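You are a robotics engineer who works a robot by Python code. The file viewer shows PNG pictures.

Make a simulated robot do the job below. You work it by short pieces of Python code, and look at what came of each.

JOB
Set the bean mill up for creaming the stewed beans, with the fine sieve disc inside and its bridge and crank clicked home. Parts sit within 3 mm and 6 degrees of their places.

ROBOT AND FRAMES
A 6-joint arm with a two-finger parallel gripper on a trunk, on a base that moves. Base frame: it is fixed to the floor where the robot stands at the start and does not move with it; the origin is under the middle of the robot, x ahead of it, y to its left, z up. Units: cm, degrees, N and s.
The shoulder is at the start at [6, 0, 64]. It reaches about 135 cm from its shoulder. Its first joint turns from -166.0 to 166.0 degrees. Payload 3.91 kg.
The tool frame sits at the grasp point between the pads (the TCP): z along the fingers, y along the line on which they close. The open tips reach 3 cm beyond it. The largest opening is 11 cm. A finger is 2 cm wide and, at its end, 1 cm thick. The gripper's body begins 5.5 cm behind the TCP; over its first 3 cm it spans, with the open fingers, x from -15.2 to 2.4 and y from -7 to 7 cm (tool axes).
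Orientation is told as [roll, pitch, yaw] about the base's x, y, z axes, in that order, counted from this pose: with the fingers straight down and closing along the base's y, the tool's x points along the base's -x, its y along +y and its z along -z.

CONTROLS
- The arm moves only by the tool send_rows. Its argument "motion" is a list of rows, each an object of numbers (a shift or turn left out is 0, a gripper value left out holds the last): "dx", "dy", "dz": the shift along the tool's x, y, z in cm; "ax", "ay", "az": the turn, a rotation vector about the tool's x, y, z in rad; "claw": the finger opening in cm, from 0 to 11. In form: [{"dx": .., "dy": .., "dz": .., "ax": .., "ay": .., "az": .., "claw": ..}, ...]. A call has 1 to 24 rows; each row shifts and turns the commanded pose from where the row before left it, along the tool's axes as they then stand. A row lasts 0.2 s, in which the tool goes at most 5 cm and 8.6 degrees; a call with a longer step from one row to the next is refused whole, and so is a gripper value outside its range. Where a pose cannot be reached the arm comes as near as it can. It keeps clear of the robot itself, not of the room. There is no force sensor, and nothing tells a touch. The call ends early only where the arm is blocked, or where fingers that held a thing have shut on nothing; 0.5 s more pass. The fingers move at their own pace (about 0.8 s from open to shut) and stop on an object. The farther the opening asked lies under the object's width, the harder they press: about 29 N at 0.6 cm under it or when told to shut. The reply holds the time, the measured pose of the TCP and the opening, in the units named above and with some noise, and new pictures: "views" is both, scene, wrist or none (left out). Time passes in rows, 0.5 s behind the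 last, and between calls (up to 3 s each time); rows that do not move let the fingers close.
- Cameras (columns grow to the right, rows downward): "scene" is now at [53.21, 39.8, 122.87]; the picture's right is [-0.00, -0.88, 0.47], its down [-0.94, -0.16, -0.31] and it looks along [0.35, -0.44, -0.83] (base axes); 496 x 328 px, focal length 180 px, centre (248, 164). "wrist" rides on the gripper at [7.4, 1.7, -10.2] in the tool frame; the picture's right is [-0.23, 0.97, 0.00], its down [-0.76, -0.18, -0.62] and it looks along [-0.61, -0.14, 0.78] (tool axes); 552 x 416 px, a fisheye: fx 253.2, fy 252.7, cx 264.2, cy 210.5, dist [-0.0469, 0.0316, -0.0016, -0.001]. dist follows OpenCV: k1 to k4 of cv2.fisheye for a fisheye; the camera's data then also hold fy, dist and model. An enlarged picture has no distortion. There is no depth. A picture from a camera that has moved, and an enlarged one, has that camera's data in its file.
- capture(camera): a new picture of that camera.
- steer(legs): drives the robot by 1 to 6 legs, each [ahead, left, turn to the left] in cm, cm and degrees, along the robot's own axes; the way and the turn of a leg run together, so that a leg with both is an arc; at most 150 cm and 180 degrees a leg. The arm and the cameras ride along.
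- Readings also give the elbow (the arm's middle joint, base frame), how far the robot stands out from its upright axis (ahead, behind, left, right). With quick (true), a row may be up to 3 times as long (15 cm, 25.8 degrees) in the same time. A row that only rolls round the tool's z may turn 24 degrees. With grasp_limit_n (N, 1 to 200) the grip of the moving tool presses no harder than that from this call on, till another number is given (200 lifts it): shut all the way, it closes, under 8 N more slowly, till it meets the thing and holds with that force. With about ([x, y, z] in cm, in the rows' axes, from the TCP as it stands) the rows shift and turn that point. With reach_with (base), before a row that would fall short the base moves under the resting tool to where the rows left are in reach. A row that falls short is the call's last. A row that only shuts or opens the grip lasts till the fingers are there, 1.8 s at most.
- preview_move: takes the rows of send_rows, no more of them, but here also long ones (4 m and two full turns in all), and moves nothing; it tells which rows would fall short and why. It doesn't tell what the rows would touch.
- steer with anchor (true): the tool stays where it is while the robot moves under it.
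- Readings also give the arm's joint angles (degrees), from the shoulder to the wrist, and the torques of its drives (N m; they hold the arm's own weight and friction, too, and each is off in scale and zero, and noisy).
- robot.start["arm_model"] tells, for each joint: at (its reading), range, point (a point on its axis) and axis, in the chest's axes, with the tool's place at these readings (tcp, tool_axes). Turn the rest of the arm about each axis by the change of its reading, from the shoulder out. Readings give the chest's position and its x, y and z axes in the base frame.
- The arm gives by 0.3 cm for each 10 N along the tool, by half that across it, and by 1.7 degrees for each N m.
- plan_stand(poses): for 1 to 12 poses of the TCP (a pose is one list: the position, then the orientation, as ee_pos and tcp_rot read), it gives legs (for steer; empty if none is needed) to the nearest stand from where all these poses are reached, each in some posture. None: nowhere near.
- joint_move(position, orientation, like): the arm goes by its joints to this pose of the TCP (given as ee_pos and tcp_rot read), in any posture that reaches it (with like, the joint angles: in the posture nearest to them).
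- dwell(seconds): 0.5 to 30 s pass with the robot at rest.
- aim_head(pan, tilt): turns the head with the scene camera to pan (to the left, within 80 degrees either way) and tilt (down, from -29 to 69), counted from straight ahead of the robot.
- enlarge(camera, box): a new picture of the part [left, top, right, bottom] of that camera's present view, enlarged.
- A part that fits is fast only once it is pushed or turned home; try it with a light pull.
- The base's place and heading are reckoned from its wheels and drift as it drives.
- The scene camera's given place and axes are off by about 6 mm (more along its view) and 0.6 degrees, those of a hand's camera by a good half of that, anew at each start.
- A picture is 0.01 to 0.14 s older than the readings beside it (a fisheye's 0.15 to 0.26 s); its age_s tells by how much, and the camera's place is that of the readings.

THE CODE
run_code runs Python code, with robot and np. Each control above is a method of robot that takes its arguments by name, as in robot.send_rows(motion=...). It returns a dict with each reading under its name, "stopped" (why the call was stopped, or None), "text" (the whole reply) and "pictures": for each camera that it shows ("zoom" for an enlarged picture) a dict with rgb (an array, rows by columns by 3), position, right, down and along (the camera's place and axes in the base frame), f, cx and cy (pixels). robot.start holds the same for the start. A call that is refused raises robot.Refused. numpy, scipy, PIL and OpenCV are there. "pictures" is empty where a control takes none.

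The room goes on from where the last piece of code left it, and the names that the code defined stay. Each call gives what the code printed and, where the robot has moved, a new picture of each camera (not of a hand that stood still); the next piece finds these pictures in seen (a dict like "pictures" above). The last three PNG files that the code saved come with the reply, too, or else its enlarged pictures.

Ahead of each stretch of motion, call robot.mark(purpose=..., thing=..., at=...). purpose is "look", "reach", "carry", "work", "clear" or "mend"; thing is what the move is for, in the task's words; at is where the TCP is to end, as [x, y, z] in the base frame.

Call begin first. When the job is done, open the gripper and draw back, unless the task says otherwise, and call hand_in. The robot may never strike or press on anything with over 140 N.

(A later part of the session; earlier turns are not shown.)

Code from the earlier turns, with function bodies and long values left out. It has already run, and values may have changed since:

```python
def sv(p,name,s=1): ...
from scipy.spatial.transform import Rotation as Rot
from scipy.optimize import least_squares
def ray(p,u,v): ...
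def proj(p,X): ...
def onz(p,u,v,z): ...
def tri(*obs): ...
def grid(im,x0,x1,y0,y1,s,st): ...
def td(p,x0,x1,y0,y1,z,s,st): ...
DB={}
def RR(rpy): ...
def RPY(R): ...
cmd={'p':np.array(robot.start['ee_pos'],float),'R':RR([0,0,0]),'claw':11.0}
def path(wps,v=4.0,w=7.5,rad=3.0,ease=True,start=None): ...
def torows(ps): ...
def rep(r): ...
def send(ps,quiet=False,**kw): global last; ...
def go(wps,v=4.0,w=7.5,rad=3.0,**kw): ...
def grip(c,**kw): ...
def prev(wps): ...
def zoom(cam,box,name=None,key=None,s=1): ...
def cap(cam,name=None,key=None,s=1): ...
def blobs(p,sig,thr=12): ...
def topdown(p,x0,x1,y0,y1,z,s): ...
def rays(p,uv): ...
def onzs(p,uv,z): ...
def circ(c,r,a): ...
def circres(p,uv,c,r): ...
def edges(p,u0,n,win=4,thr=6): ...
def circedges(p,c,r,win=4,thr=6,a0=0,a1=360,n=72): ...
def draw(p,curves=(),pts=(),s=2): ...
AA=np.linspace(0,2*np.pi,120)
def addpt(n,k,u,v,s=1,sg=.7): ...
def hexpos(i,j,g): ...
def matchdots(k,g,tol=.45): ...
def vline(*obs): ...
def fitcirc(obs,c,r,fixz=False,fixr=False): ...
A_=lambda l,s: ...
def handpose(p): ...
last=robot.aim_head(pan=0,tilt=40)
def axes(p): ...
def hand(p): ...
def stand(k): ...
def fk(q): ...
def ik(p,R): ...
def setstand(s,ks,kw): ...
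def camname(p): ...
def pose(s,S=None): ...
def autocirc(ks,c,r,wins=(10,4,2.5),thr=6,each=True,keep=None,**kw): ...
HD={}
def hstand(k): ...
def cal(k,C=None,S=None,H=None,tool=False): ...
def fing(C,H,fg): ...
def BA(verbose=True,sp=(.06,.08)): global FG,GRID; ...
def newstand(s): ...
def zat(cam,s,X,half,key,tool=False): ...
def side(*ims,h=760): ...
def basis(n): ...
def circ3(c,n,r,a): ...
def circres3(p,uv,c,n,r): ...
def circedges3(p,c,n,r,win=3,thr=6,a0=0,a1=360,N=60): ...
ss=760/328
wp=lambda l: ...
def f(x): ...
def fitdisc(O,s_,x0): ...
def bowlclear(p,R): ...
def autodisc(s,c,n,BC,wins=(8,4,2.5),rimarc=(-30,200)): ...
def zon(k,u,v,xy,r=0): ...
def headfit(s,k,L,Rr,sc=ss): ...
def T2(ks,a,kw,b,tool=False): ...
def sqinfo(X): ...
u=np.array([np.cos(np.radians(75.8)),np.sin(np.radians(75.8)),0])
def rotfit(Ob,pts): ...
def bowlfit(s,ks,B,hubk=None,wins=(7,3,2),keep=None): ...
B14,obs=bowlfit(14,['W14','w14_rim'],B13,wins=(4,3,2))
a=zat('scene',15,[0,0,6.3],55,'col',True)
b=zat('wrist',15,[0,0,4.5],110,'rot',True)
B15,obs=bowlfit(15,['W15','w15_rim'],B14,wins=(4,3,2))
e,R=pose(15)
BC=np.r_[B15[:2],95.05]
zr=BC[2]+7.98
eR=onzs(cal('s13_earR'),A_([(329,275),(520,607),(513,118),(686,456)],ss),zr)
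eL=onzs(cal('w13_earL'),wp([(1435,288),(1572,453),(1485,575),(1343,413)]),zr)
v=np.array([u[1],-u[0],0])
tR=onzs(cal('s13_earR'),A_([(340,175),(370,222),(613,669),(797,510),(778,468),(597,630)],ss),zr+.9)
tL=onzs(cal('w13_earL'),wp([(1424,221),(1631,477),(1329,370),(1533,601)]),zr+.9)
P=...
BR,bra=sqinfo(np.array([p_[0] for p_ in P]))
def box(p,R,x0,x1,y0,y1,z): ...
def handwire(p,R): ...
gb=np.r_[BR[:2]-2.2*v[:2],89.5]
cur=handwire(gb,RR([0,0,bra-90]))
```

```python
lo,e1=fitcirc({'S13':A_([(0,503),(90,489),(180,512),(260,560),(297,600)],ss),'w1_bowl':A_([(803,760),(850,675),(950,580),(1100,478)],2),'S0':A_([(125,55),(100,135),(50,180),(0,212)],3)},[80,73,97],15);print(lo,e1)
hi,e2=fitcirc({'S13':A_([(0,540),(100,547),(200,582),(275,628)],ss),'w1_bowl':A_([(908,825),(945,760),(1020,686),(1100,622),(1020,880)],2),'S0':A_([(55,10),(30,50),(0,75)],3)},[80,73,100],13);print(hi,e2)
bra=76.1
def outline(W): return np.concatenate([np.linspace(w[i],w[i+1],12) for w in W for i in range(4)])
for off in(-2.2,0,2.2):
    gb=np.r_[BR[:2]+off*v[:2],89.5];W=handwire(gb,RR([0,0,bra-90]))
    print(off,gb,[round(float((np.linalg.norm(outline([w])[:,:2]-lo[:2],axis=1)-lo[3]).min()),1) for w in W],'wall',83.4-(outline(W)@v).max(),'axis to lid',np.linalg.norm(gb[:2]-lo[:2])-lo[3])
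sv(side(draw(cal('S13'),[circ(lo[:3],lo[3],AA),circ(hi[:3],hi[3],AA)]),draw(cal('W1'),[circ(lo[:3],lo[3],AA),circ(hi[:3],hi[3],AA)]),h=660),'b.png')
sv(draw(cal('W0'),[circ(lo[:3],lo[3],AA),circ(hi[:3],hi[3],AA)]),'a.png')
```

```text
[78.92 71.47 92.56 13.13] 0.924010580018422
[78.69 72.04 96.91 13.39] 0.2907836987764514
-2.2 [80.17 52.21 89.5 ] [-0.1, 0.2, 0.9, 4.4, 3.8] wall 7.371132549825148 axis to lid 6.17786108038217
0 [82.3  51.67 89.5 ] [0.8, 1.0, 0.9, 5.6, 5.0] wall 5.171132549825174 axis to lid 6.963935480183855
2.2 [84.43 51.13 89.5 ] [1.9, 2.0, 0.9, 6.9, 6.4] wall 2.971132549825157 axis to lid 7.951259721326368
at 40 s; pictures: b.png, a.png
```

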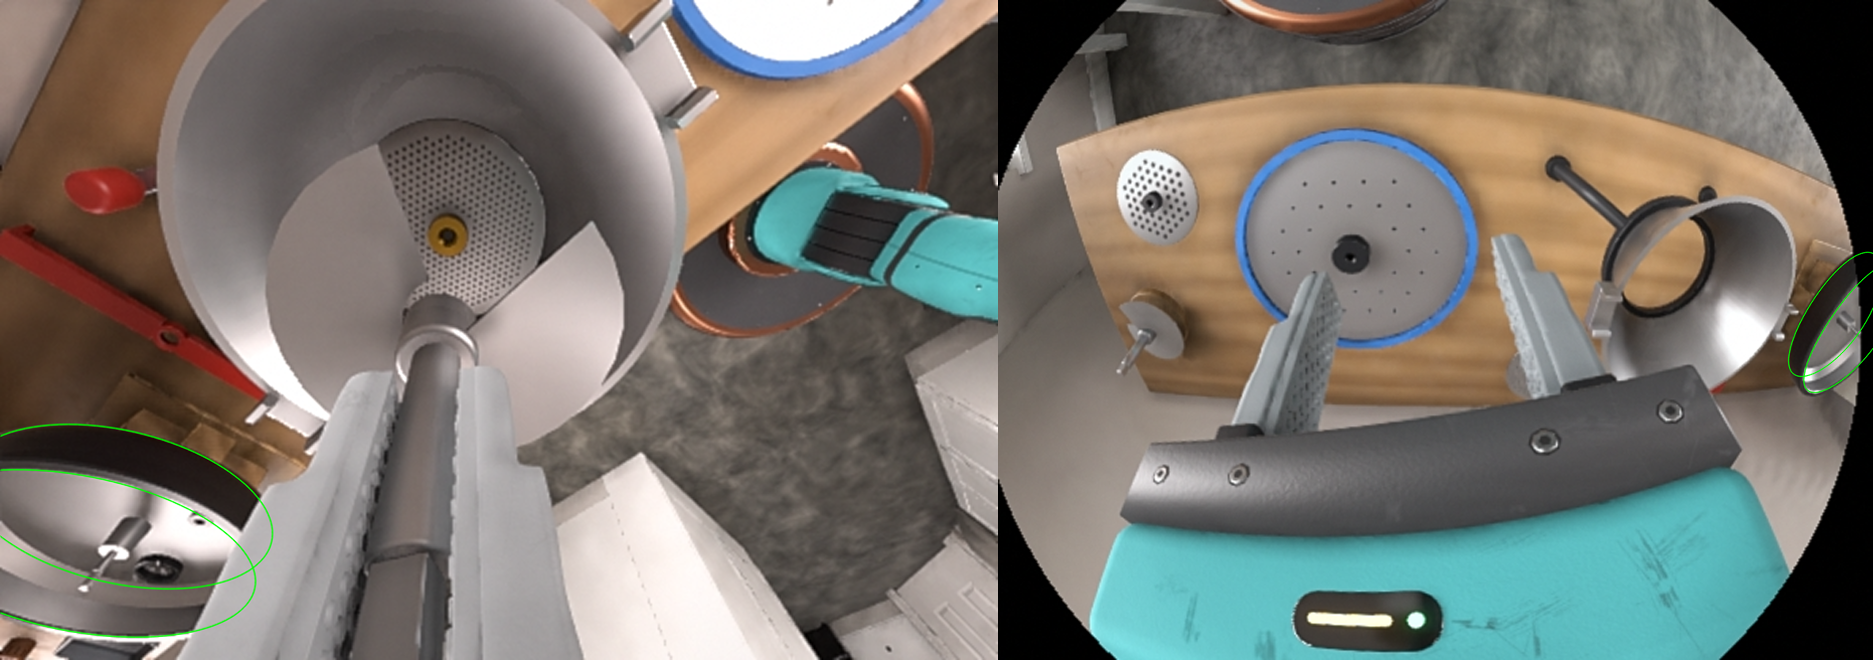

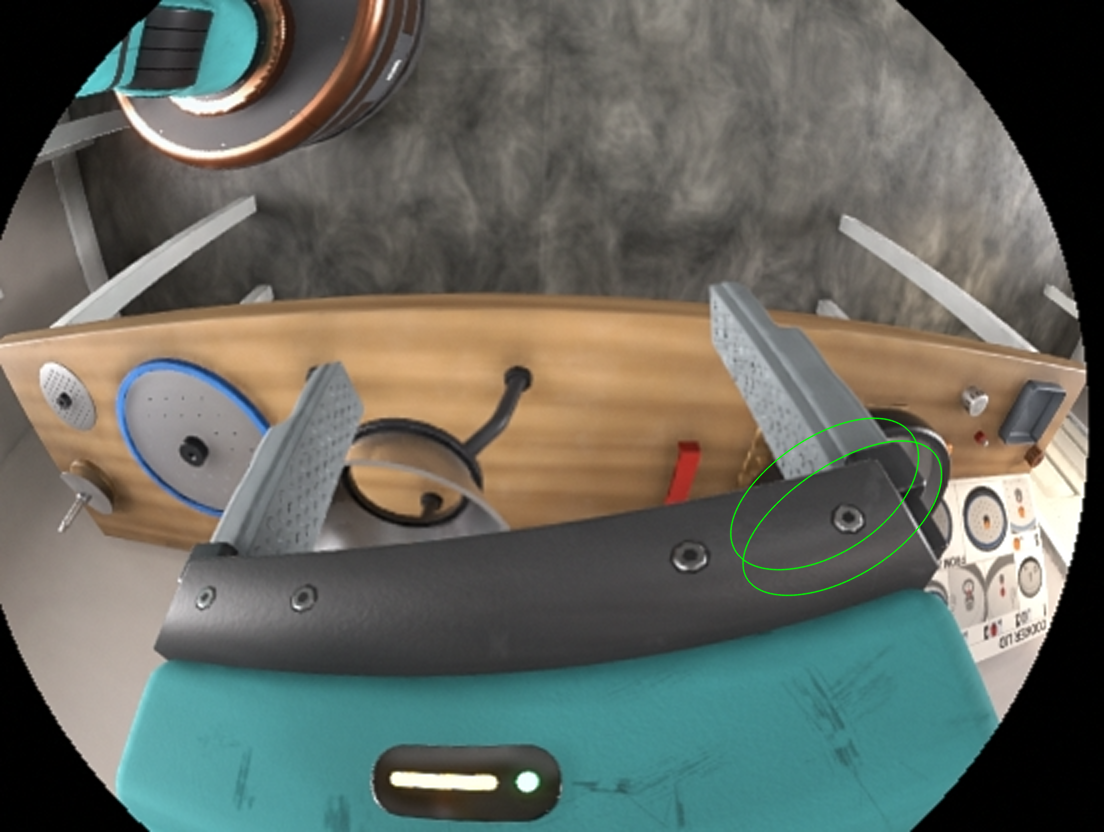

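```python
gb=np.r_[BR[:2]+2.7*v[:2],89.6];print(gb)
prev([([66.75,28.25,111],[0,0,-56]),(gb+[0,0,18],[0,0,-13.9]),(gb,[0,0,-13.9])])
robot.mark(purpose='clear',thing='rotor of the bean mill',at=[66.77,28.27,110])
send([(np.array([66.77,28.27,103.45]),cmd['R'],3.9),(np.array([66.77,28.27,103.45]),cmd['R'],3.9)])
robot.mark(purpose='reach',thing='bridge',at=gb.tolist())
go([([66.77,28.27,112],[0,0,-50]),(gb+[-1,0,19],[0,0,-13.9]),(gb+[0,0,6],[0,0,-13.9])],v=4,rad=3)
newstand(16);print(last['stands out'])
W=handwire(gb,RR([0,0,-13.9]))
cur=W+[circ(hi[:3],hi[3],AA)]
sv(side(draw(cal('S16'),cur),draw(cal('W16'),cur),h=700),'a.png')
```

```text
[84.92 51.01 89.6 ]
every row is in reach
t 40.6 ee [66.81, 28.18, 103.51] rot [-0.1, 0.0, -56.3] gap 3.87 | cmd [ 66.77  28.27 103.45] [  0.   0. -56.] | stopped None
   q [-25.0, 6.8, 0.0, 85.9, 0.0, 87.0, 81.2] tau [0.51, -32.52, -2.68, -22.34, 0.15, 0.04, -0.46]
t 44.1 ee [84.89, 50.87, 95.69] rot [-0.1, -0.1, -13.9] gap 3.87 | cmd [84.92 51.01 95.6 ] [  0.    0.  -13.9] | stopped None
   q [-32.9, 36.4, 0.0, 50.2, -0.2, 93.1, 46.8] tau [0.27, -61.96, -2.98, -22.42, 0.11, -0.1, -0.42]
stand 16 [84.93 50.88 95.6 ] [ -0.05  -0.02 -14.  ] off cmd [ 0.01 -0.12  0.  ]
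[96.3, 30.4, 56.9, 30.5]
at 44 s; pictures: scene, wrist, a.png
```

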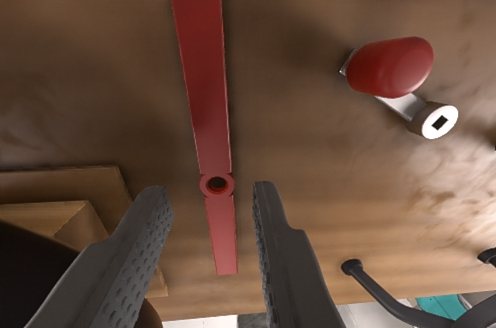

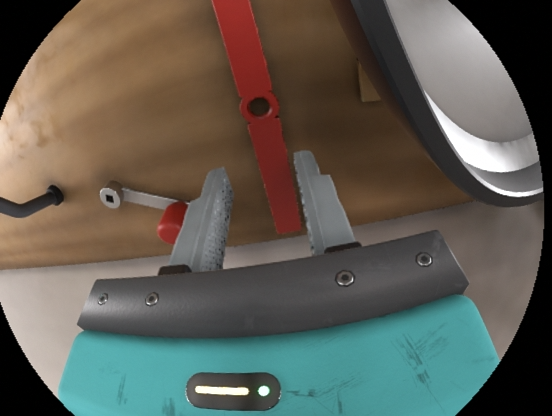

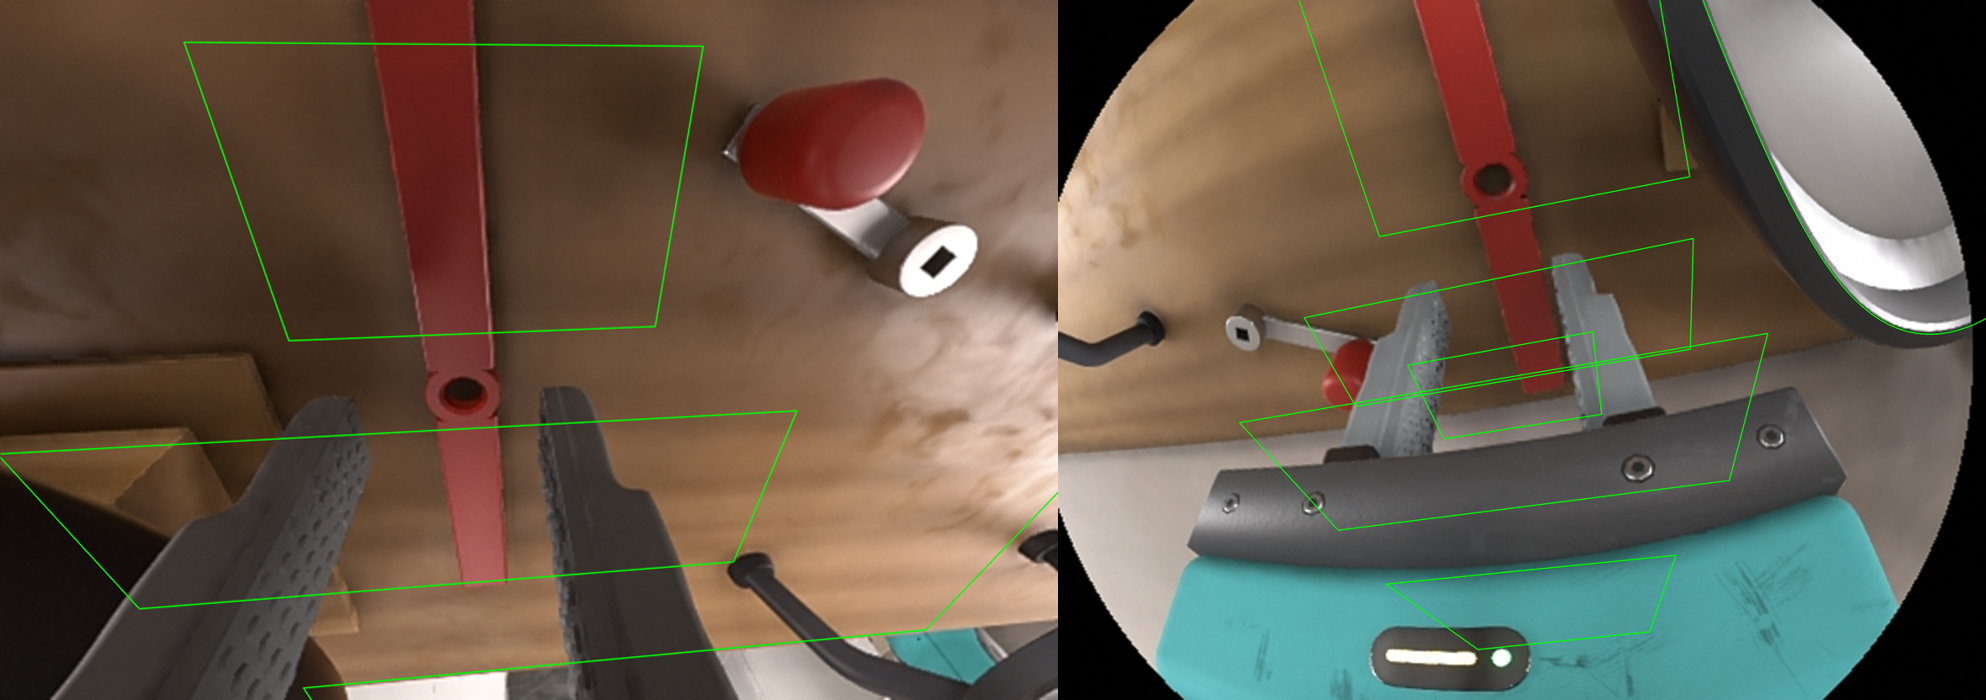

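```python
e,R=pose(16)
a=zoom('scene',[140,130,290,229],None,'s16_br');b=zat('wrist',16,BR,45,'br')
sv(side(a['rgb'],b['rgb']),'a.png')
a=zoom('scene',[325,25,496,150],None,'s16_cr');b=zoom('wrist',[320,0,500,215],None,'w16_lid')
zat('scene',16,[82.7,34.3,87.4],41.5,'sq');zat('wrist',16,[82.7,34.3,87.4],25,'sq')
Y=lambda y,z:e+np.c_[np.linspace(-3,11,30),np.full(30,y),np.full(30,95.6-z)]@R.T
bb=dict(cal('w16_lid'));bb['rgb']=(255*(bb['rgb']/255.)**.6).astype(np.uint8)
sv(side(a['rgb'],draw(bb,[circ(hi[:3],14.2,AA),circ(hi[:3],15,AA)])),'b.png')
for r_ in(14.2,14.6,15): 
    c=R.T@(hi[:3]-e);print(r_,[(x_,round(float(c[1]-np.sqrt(r_**2-(x_-c[0])**2)),2)) for x_ in(0,2,2.4,5,7.4,10)])
```

```text
14.2 [(0, 10.25), (2, 8.18), (2.4, 7.85), (5, 6.23), (7.4, 5.33), (10, 4.86)]
14.6 [(0, 9.62), (2, 7.66), (2.4, 7.35), (5, 5.78), (7.4, 4.91), (10, 4.46)]
15 [(0, 9.01), (2, 7.15), (2.4, 6.85), (5, 5.34), (7.4, 4.5), (10, 4.06)]
at 44 s; pictures: a.png, b.png
```

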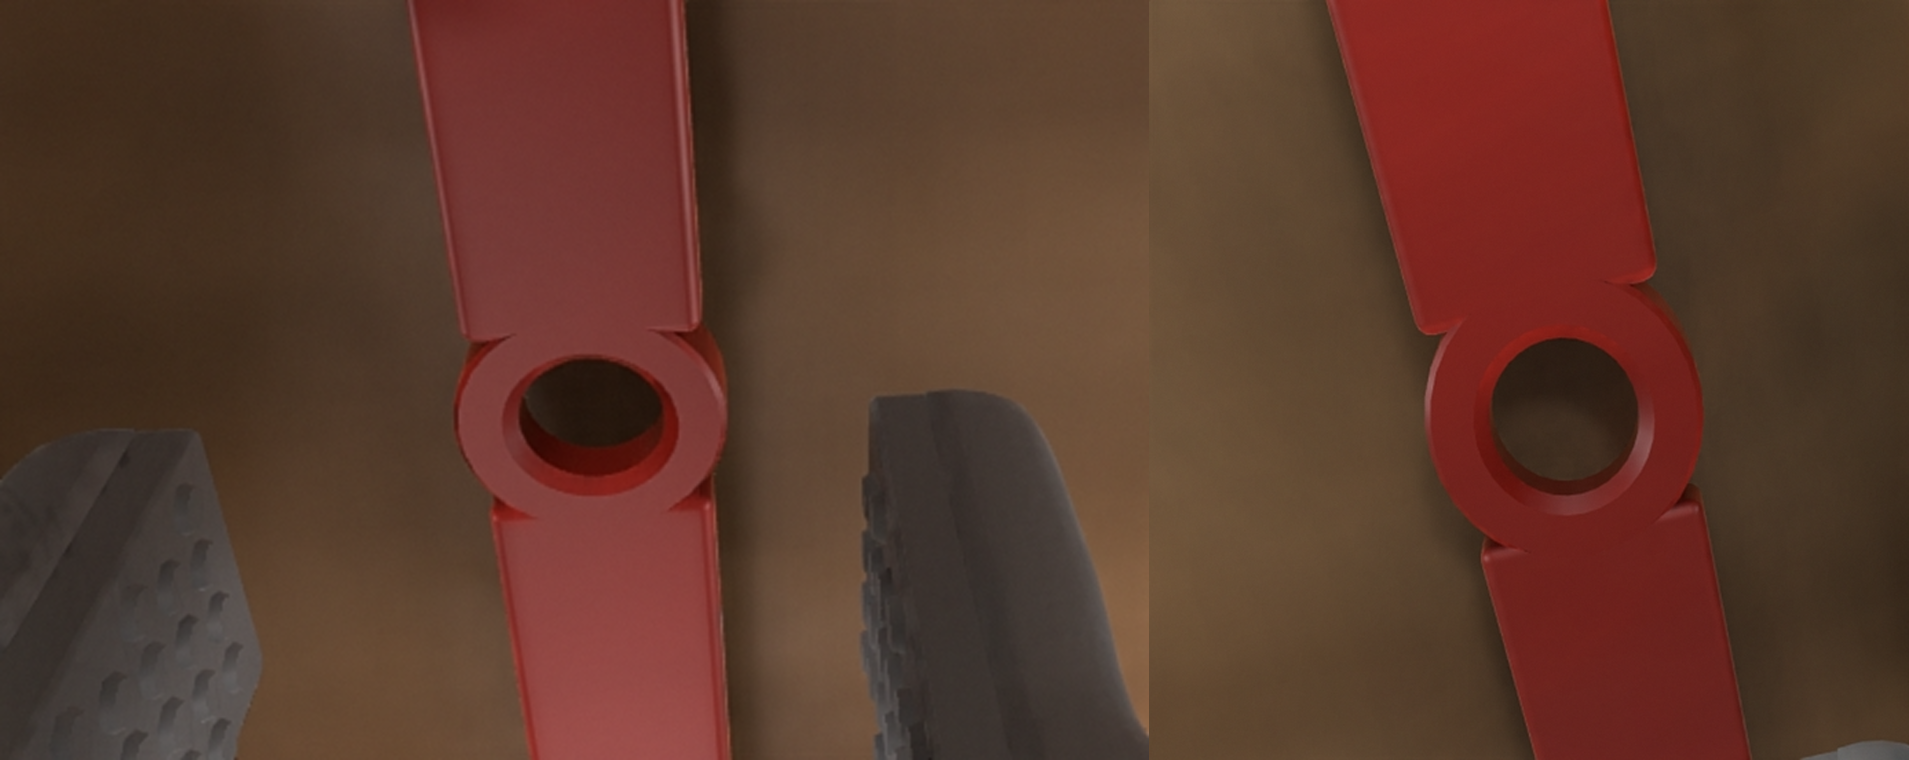

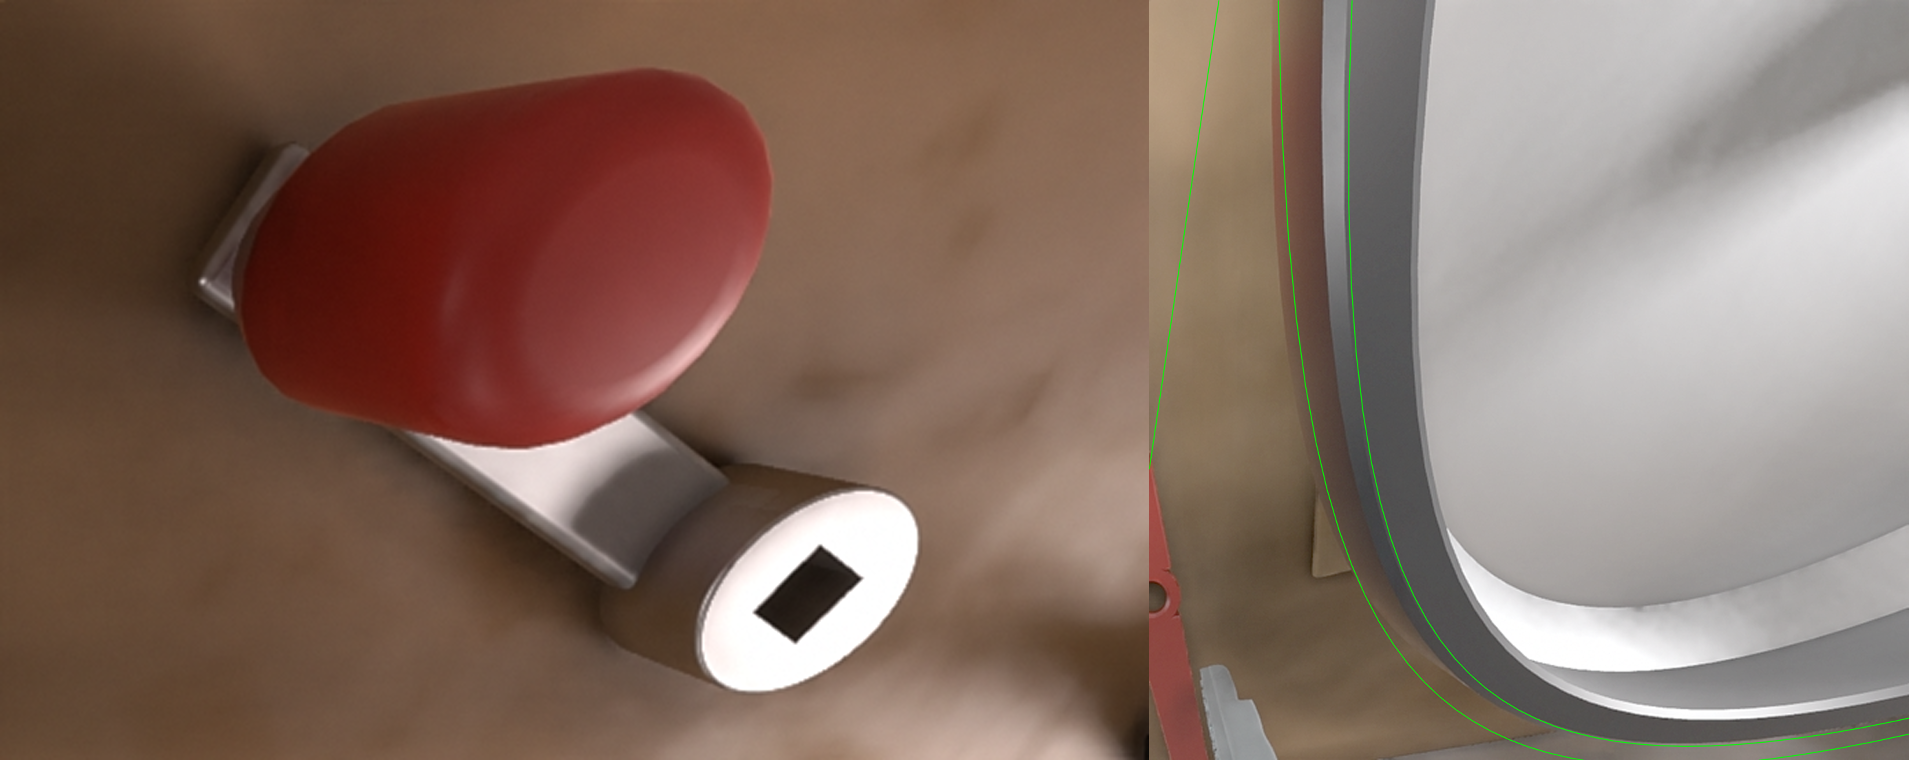

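```python
headfit(16,'s16_br',(199,430),(872,397))
x,e_=fitcirc({'s16_br':A_([(503,425),(590,353),(680,422),(592,495),(530,477),(655,472)],ss),'w16_br':wp([(1475,420),(1565,325),(1654,420),(1566,515)])},BR,.9);print(x,e_)
def lineedges(p,A,B,win=3,thr=5,n=30):
    X=np.linspace(A,B,n);u0=proj(p,X);t=proj(p,X+(B-A)*1e-3)-u0;t/=np.linalg.norm(t,axis=1)[:,None]
    ok=((X-p['position'])@p['along']>0.5)
    return edges(p,u0[ok],np.c_[t[:,1],-t[:,0]][ok],win,thr)
c=x[:3];d=np.array([np.cos(np.radians(-13.9)),np.sin(np.radians(-13.9)),0]);t_=np.array([-d[1],d[0],0])
for k in['W16','S16']:
    for sy in(-1,1):
        uv=np.vstack([lineedges(cal(k),c+sy*1.2*t_+a_*d,c+sy*1.2*t_+b_*d) for a_,b_ in((-11.5,-1.5),(1.5,11.5))])
        X=onzs(cal(k),uv,c[2]-.05)-c;pf=np.polyfit(X@d,X@t_,1);print(k,sy,len(uv),round(np.degrees(pf[0]),2),round(pf[1],3))
e,R=pose(16);print('hole in tool',R.T@(c-e));BR=c
# crank
X=onzs(cal('s16_cr'),A_([(753,612),(820,545),(863,578),(796,644)],ss),87.44);sqinfo(X)
print('hub',fitcirc({'s16_cr':A_([(697,645),(760,692),(919,540),(870,487),(760,540),(860,645)],ss),'s0_crank':A_([(545,528),(600,479),(679,545),(630,594)],2),'s3_crank':A_([(508,240),(620,173),(715,220),(600,288)],2)},[82.7,34.3,87.4],1.2))
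ac=tri((cal('s16_cr'),201/ss,283/ss),(cal('s0_crank'),269/2,237/2),(cal('s3_crank'),272/2,452/2));print('arm corner',ac)
print('knob top',tri((cal('s16_cr'),632/ss,270/ss),(cal('s0_crank'),352/2,100/2),(cal('s13_br'),240/ss,85/ss)))
```

```text
head [0.07 0.12 2.01] gap/2 1.935 [ 0.    0.01  0.   -0.01]
[82.45 51.89 87.74  0.9 ] 0.2526556974972176
W16 -1 50 -0.06 -1.196
W16 1 48 0.12 1.186
S16 -1 58 -0.27 -1.224
S16 1 58 0.39 1.121
hole in tool [2.65 0.38 7.86]
centre [82.71 34.35 87.44] sides [0.93 0.92 0.91 0.93] ang [47.79 47.67 48.43 48.47] mean 48.09
hub (array([82.7 , 34.32, 87.4 ,  1.29]), np.float64(0.2712010175628451))
arm corner (array([88.55, 41.12, 86.04]), array([0.6 , 0.25, 0.78]))
knob top (array([87.99, 40.08, 90.4 ]), array([0.07, 0.15, 0.15]))
at 44 s; pictures: none, as the robot has not moved
```

```python
gb=np.array([85.01,51.35,89.5])
robot.mark(purpose='reach',thing='bridge',at=gb.tolist())
go([(gb,[0,0,-13.85],3.6)],v=2.5)
grip(1.6)
newstand(17)
a=zoom('scene',[100,130,330,282],None,'s17_br');b=zat('wrist',17,[1.5,0,1.8],75,'br',True)
sv(side(a['rgb'],b['rgb']),'a.png')
```

```text
t 45.6 ee [85.06, 51.42, 89.44] rot [-0.2, 0.0, -13.9] gap 3.55 | cmd [85.01 51.35 89.5 ] [  0.     0.   -13.85] | stopped None
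   q [-33.1, 36.2, 0.0, 57.0, -0.2, 86.6, 47.1] tau [-0.75, -62.46, -3.28, -23.6, 0.18, -0.05, -0.34]
t 46.1 ee [85.2, 51.5, 89.57] rot [-0.3, 0.0, -14.0] gap 2.3 | cmd [85.01 51.35 89.5 ] [  0.     0.   -13.85] | stopped None
   q [-33.1, 36.3, 0.0, 56.8, -0.2, 86.7, 47.1] tau [0.06, -61.55, -3.04, -22.75, 0.18, 0.17, -0.41]
stand 17 [85.1 51.4 89.5] [ -0.21   0.02 -14.02] off cmd [0.09 0.05 0.  ]
at 46 s; pictures: scene, wrist, a.png
```

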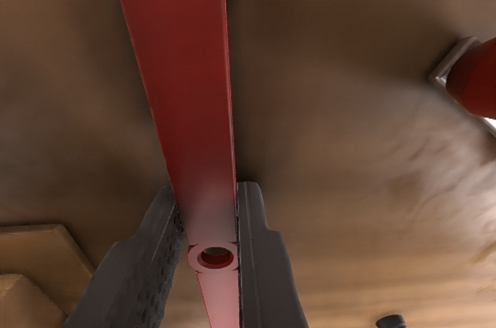

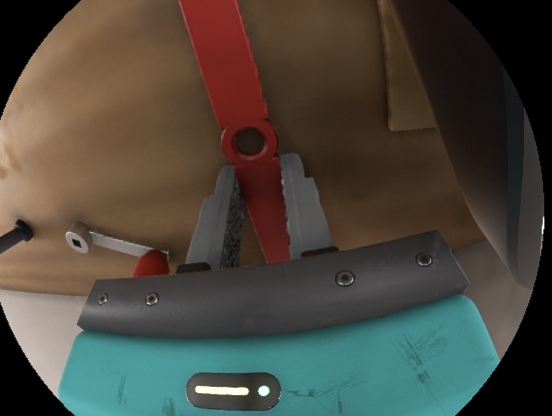

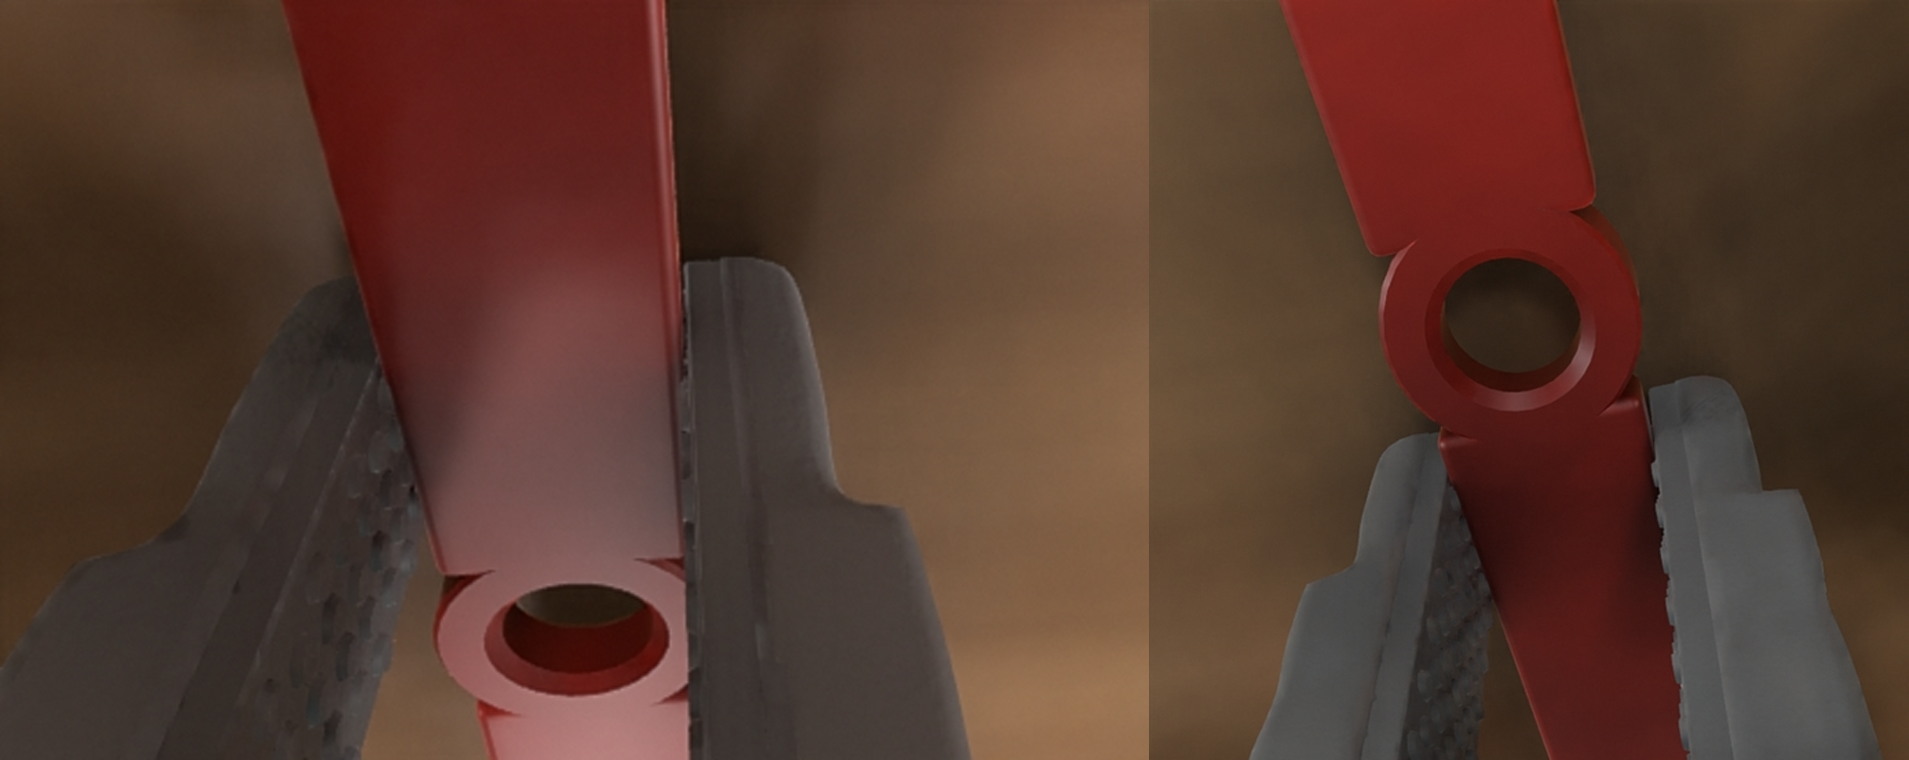

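```python
pb=np.r_[BC[:2]+2.7*u[:2],105.4]
robot.mark(purpose='carry',thing='bridge',at=pb.tolist())
ps=path([([84.9,51.2,98],[0,0,-13.85]),([83,49.5,112],[0,0,-8]),(pb+[1,1.2,7],[0,0,73]),(pb+[0,0,4.3],[0,0,75.8])],v=3.5,w=7,rad=3);print(len(ps))
send(ps)
newstand(18)
a=zoom('scene',[100,130,330,282],None,'s18_br');b=zat('wrist',18,[2.7,0,3],60,'br',True)
sv(side(a['rgb'],b['rgb']),'a.png')
cur=[circ(BC+[0,0,.28],6.04,AA),circ(BC+[0,0,7.98],10.71,AA)]
sv(side(draw(cal('S18'),cur),draw(cal('W18'),cur),h=700),'b.png')
```

```text
21
t 50.9 ee [67.27, 30.86, 109.53] rot [-0.1, 0.2, 75.7] gap 2.28 | cmd [ 67.37  30.88 109.7 ] [ 0.   0.  75.8] | stopped None
   q [-26.8, 9.0, 0.0, 76.8, -0.3, 94.0, -48.8] tau [-0.71, -36.53, -2.5, -22.58, 0.31, -0.14, -0.43]
stand 18 [ 67.25  30.86 109.53] [-0.06  0.21 75.66] off cmd [-0.11 -0.01 -0.17]
at 51 s; pictures: scene, wrist, a.png, b.png
```

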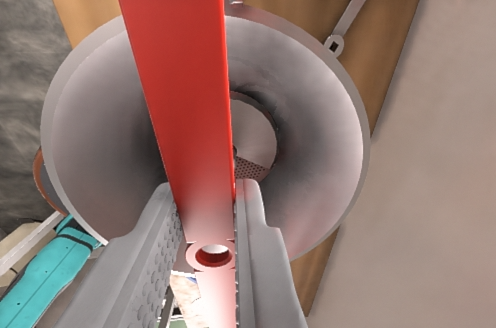

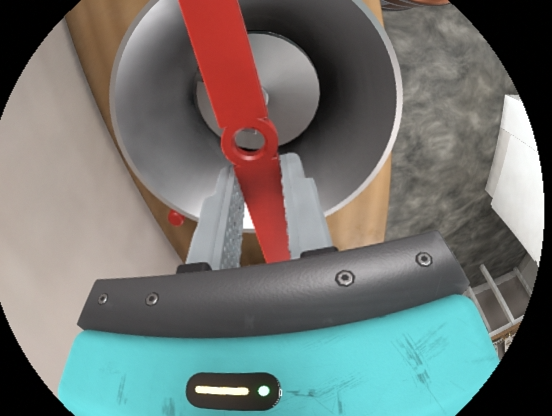

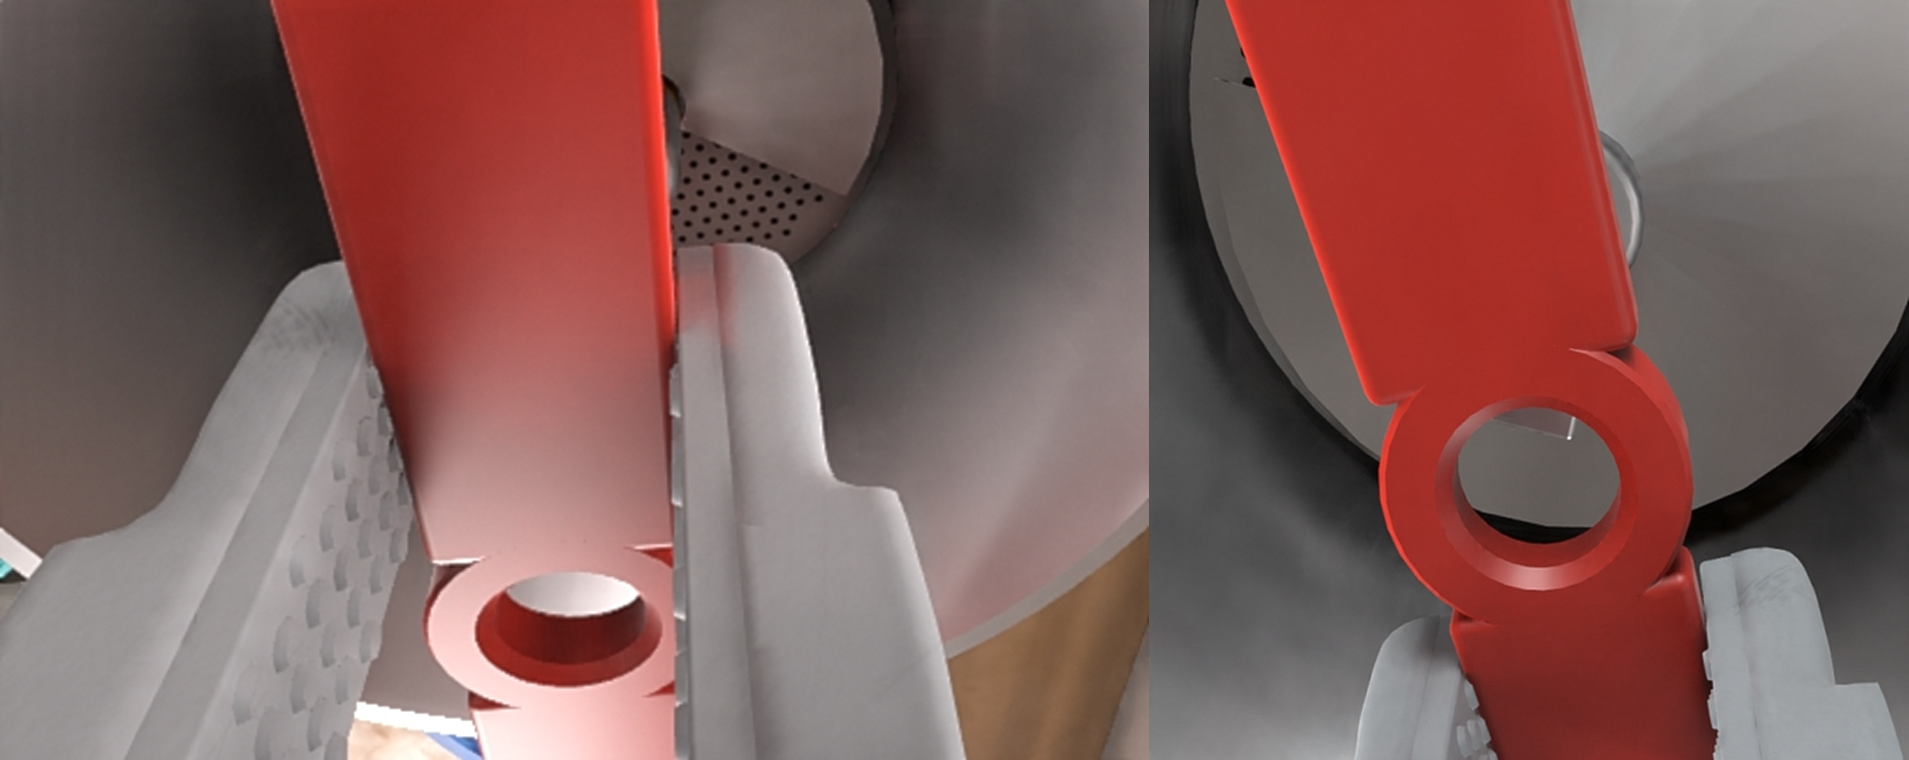

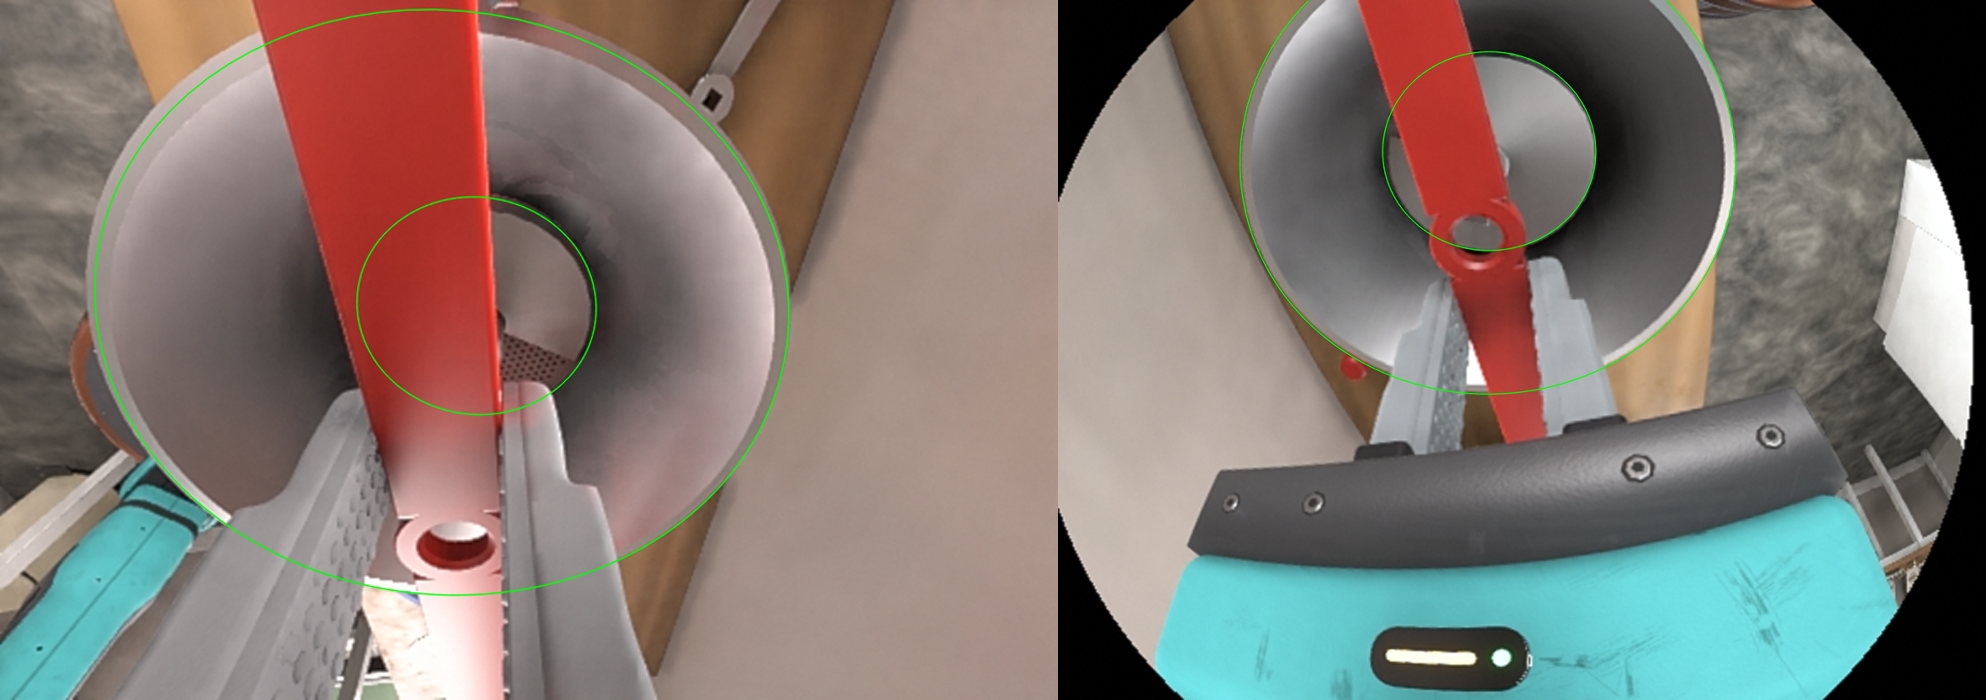

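```python
zoom('wrist',[100,0,420,250],None,'w18_rim');a=zoom('scene',[195,0,278,55],None,'s18_ear')
B18,obs=bowlfit(18,['W18','w18_rim'],BC,wins=(4,3,2))
def lineres(p,uv,A,B):
    d=rays(p,uv);n=np.cross(A-p['position'],B-p['position']);n/=np.linalg.norm(n);return d@n*p['f']
def bridgefit(s,B,x0,ks,kw):
    x=np.array(x0,float)
    def fr(x):
        Q=Rot.from_euler('zy',x[3:5],degrees=True).as_matrix();return x[:3],Q
    for w in(7,3,2):
        HD[s]=x[5:7];c,Q=fr(x)
        Oh={k:circedges3(cal(k,tool=True),c,Q[:,2],.9,min(w,4),2,N=40) for k in(ks,kw)}
        Ol={}
        for k,rng in(('W%d'%s,[(1.5,11),(-11.5,-5)]),('S%d'%s,[(-11.5,-4.5)])):
            for sy in(-1,1):
                zz=.06
                Ol[k,sy]=np.vstack([lineedges(cal(k,tool=True),c+Q@[a_,sy*1.19,zz],c+Q@[b_,sy*1.19,zz],min(w,4),8,n=20) for a_,b_ in (rng if k[0]=='S' or sy>0 else rng[:1])])
        Or=circedges(cal('S%d'%s),B+[0,0,7.98],10.71,w,8)
        def f(x):
            c,Q=fr(x);H={s:x[5:7]};R=[]
            for k,uv in Oh.items(): R.append(circres3(cal(k,H=H,tool=True),uv,c,Q[:,2],.9))
            for (k,sy),uv in Ol.items(): R.append(lineres(cal(k,H=H,tool=True),uv,c+Q@[-10,sy*1.19,.06],c+Q@[10,sy*1.19,.06]))
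            if len(Or): R.append(circres(cal('S%d'%s,H=H),Or,B+[0,0,7.98],10.71)*.5)
            return np.concatenate(R)
        r=least_squares(f,x,loss='soft_l1');x=r.x
    HD[s]=x[5:7];print('bridge',x,np.median(abs(r.fun)),{k:len(v) for k,v in {**Oh,**Ol}.items()});return x,*fr(x)
xh,_=fitcirc({'w18_br':wp([(1436,493),(1537,397),(1637,493),(1537,590)])},[66.6,28.2,107.8],.9,fixr=True);e,R=pose(18);print(R.T@(xh[:3]-e))
xb,cb,Qb=bridgefit(18,B18,[2.72,0,1.77,0,0,-.4,-.2],'s18_br','w18_br')
hw=e+R@cb;dw=-(R@Qb)[:,0];print('hole world',hw,'dir',np.degrees(np.arctan2(dw[1],dw[0])),'pitch',np.degrees(np.arcsin(dw[2])),'bowl-hole',B18[:2]-hw[:2])
cor=onzs(cal('w18_br'),wp([(1571,440)]),B18[2]+10.7)[0];print('rotor top',cor-.59*np.array([np.cos(np.radians(93.6)),np.sin(np.radians(93.6)),0]))
def earwire(B,ang):
    uu=np.array([np.cos(np.radians(ang)),np.sin(np.radians(ang)),0]);vv=np.array([uu[1],-uu[0],0]);out=[]
    for su in(-1,1):
        for sv_ in(-1,1):
            for r_ in(10.36,11.72): out.append(np.array([B+su*r_*uu+sv_*a*vv+[0,0,7.98+z] for a,z in[(1.25,0),(1.25,.6),(1.46,.9),(1.77,.9),(1.77,0),(1.25,0)]]))
    return out
sv(side(draw(cal('s18_ear'),earwire(B18,75.8)+[circ(B18+[0,0,7.98],10.71,AA)]),draw(cal('w18_br'),[circ(hw,.9,AA),circ(B18+[0,0,3.65],1.16,AA),circ(B18+[0,0,10.7],.6,AA)])),'a.png')
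```

```text
bowl [66.65 28.22 94.97] 0.12999169990554305 {'W18': 79, 'w18_rim': 97}
[ 2.57 -0.02  1.66]
bridge [ 2.77  0.01  1.72 -0.85  0.7  -0.29 -0.43] 0.5578287368461052 {'s18_br': 23, 'w18_br': 14, ('W18', -1): 12, ('W18', 1): 13, ('S18', -1): 5, ('S18', 1): 0}
hole world [ 66.56  28.18 107.82] dir 76.51550773350236 pitch -0.9020034881573662 bowl-hole [0.09 0.04]
rotor top [ 66.61  28.17 105.67]
at 51 s; pictures: a.png
```

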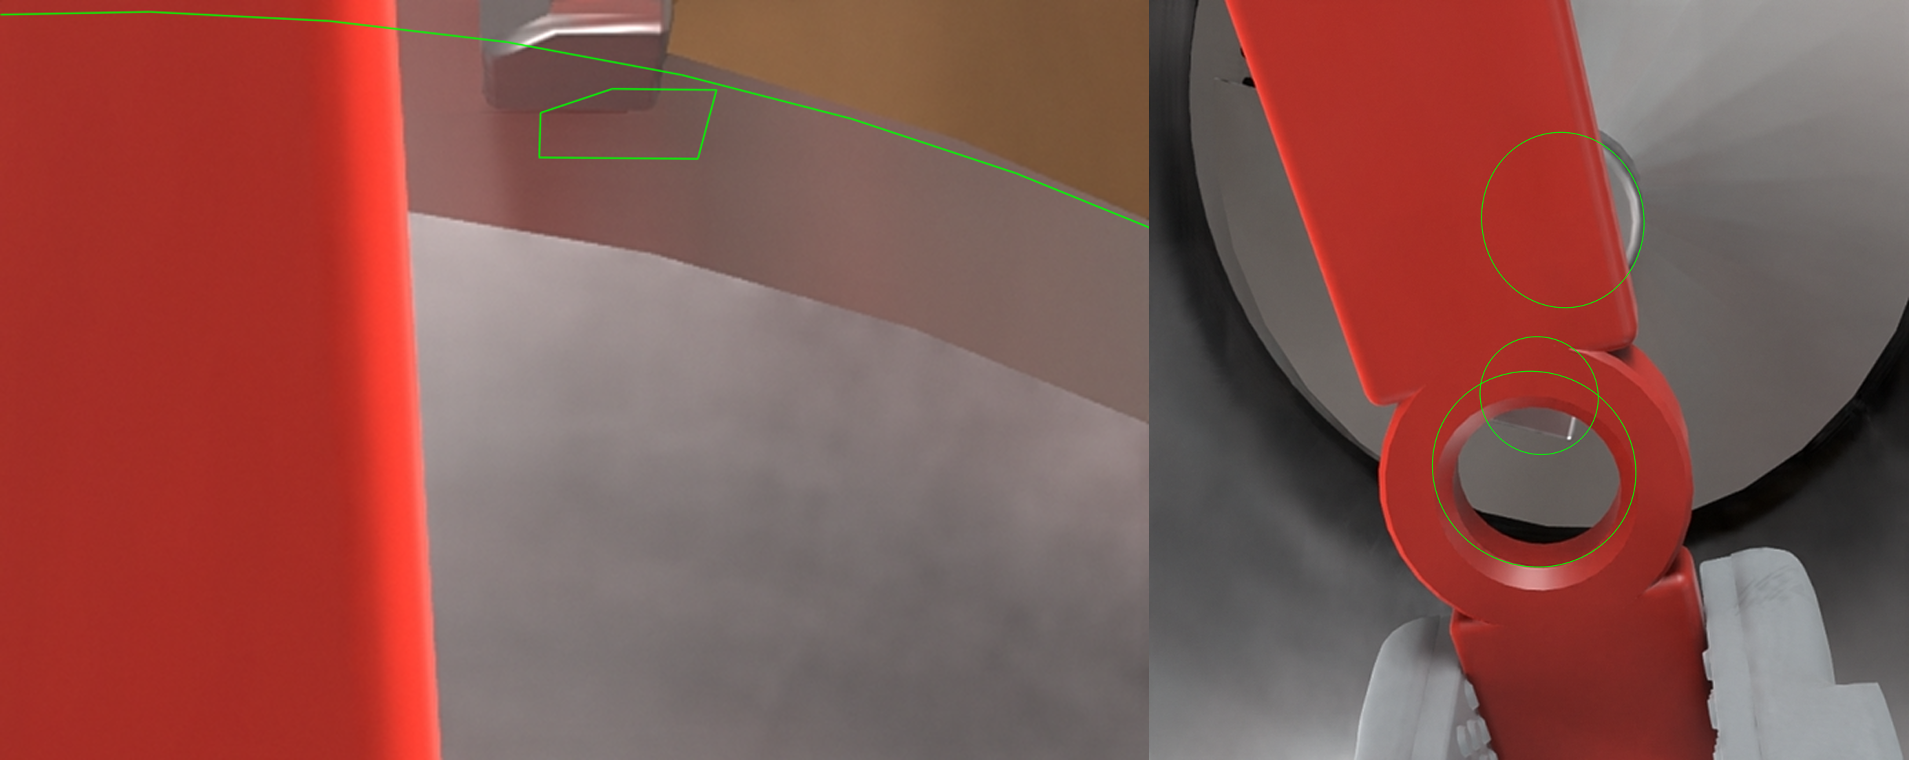

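```python
s7=700/328;w7=700/416
Oh={'w18_br':wp([(1436,493),(1537,397),(1637,493),(1537,590),(1467,560),(1609,560)]),'s18_br':A_([(475,632),(568,687),(662,628),(505,672),(635,668),(510,586)],ss)}
Or=A_([(86,280),(150,110),(790,320),(720,125),(600,40),(700,508),(160,465)],s7)
def f(x):
    H={18:x[3:5]};R_=[circres(cal(k,H=H,tool=True),uv,x[:3],.9) for k,uv in Oh.items()]
    R_.append(circres(cal('S18',H=H),Or,B18+[0,0,7.98],10.71))
    R_.append(circres(cal('s18_ear',H=H),A_([(672,56),(900,122),(1140,217)],ss),B18+[0,0,7.98],10.71)*.3)
    return np.concatenate(R_)
r=least_squares(f,[2.6,0,1.7,0,0],loss='soft_l1');print(r.x,r.fun);HD[18]=r.x[3:5]
xb,cb,Qb=bridgefit(18,B18,np.r_[r.x[:3],0,0,r.x[3:5]],'s18_br','w18_br')
hw=e+R@cb;dw=-(R@Qb)[:,0];print('hole world',hw,'dir',np.degrees(np.arctan2(dw[1],dw[0])),'pitch',np.degrees(np.arcsin(dw[2])),'bowl-hole',B18[:2]-hw[:2])
def brwire(e,R,c,Q): return [e+(c+np.c_[np.linspace(-12.2,12.2,40),np.full(40,sy*1.19),np.full(40,.06)]@Q.T)@R.T for sy in(-1,1)]+[circ3(e+R@c,R@Q[:,2],.9,AA)]
cur=earwire(B18,75.8)+[circ(B18+[0,0,7.98],10.71,AA)]+brwire(e,R,cb,Qb)
sv(side(draw(cal('s18_ear'),cur),draw(cal('w18_br'),cur+[circ(B18+[0,0,10.7],.6,AA)])),'a.png')
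sv(side(draw(cal('s18_br'),cur),draw(cal('w18_rim'),cur)),'b.png')
```

```text
[ 2.64  0.    1.51  0.34 -0.67] [-1.95 -1.38 -0.81  0.23 -1.12 -1.56  0.06  0.55  0.25 -0.03  0.27  0.22 -1.49 -0.85 -3.51 -2.31  0.88 -5.64 -2.35  0.06 -0.2  -0.48]
bridge [ 2.63  0.01  1.51 -0.21  0.36  0.32 -0.67] 0.26394921131974697 {'s18_br': 39, 'w18_br': 40, ('W18', -1): 13, ('W18', 1): 13, ('S18', -1): 14, ('S18', 1): 14}
hole world [ 66.6   28.31 108.04] dir 75.87192435731471 pitch -0.5661571013281428 bowl-hole [ 0.05 -0.08]
at 51 s; pictures: a.png, b.png
```

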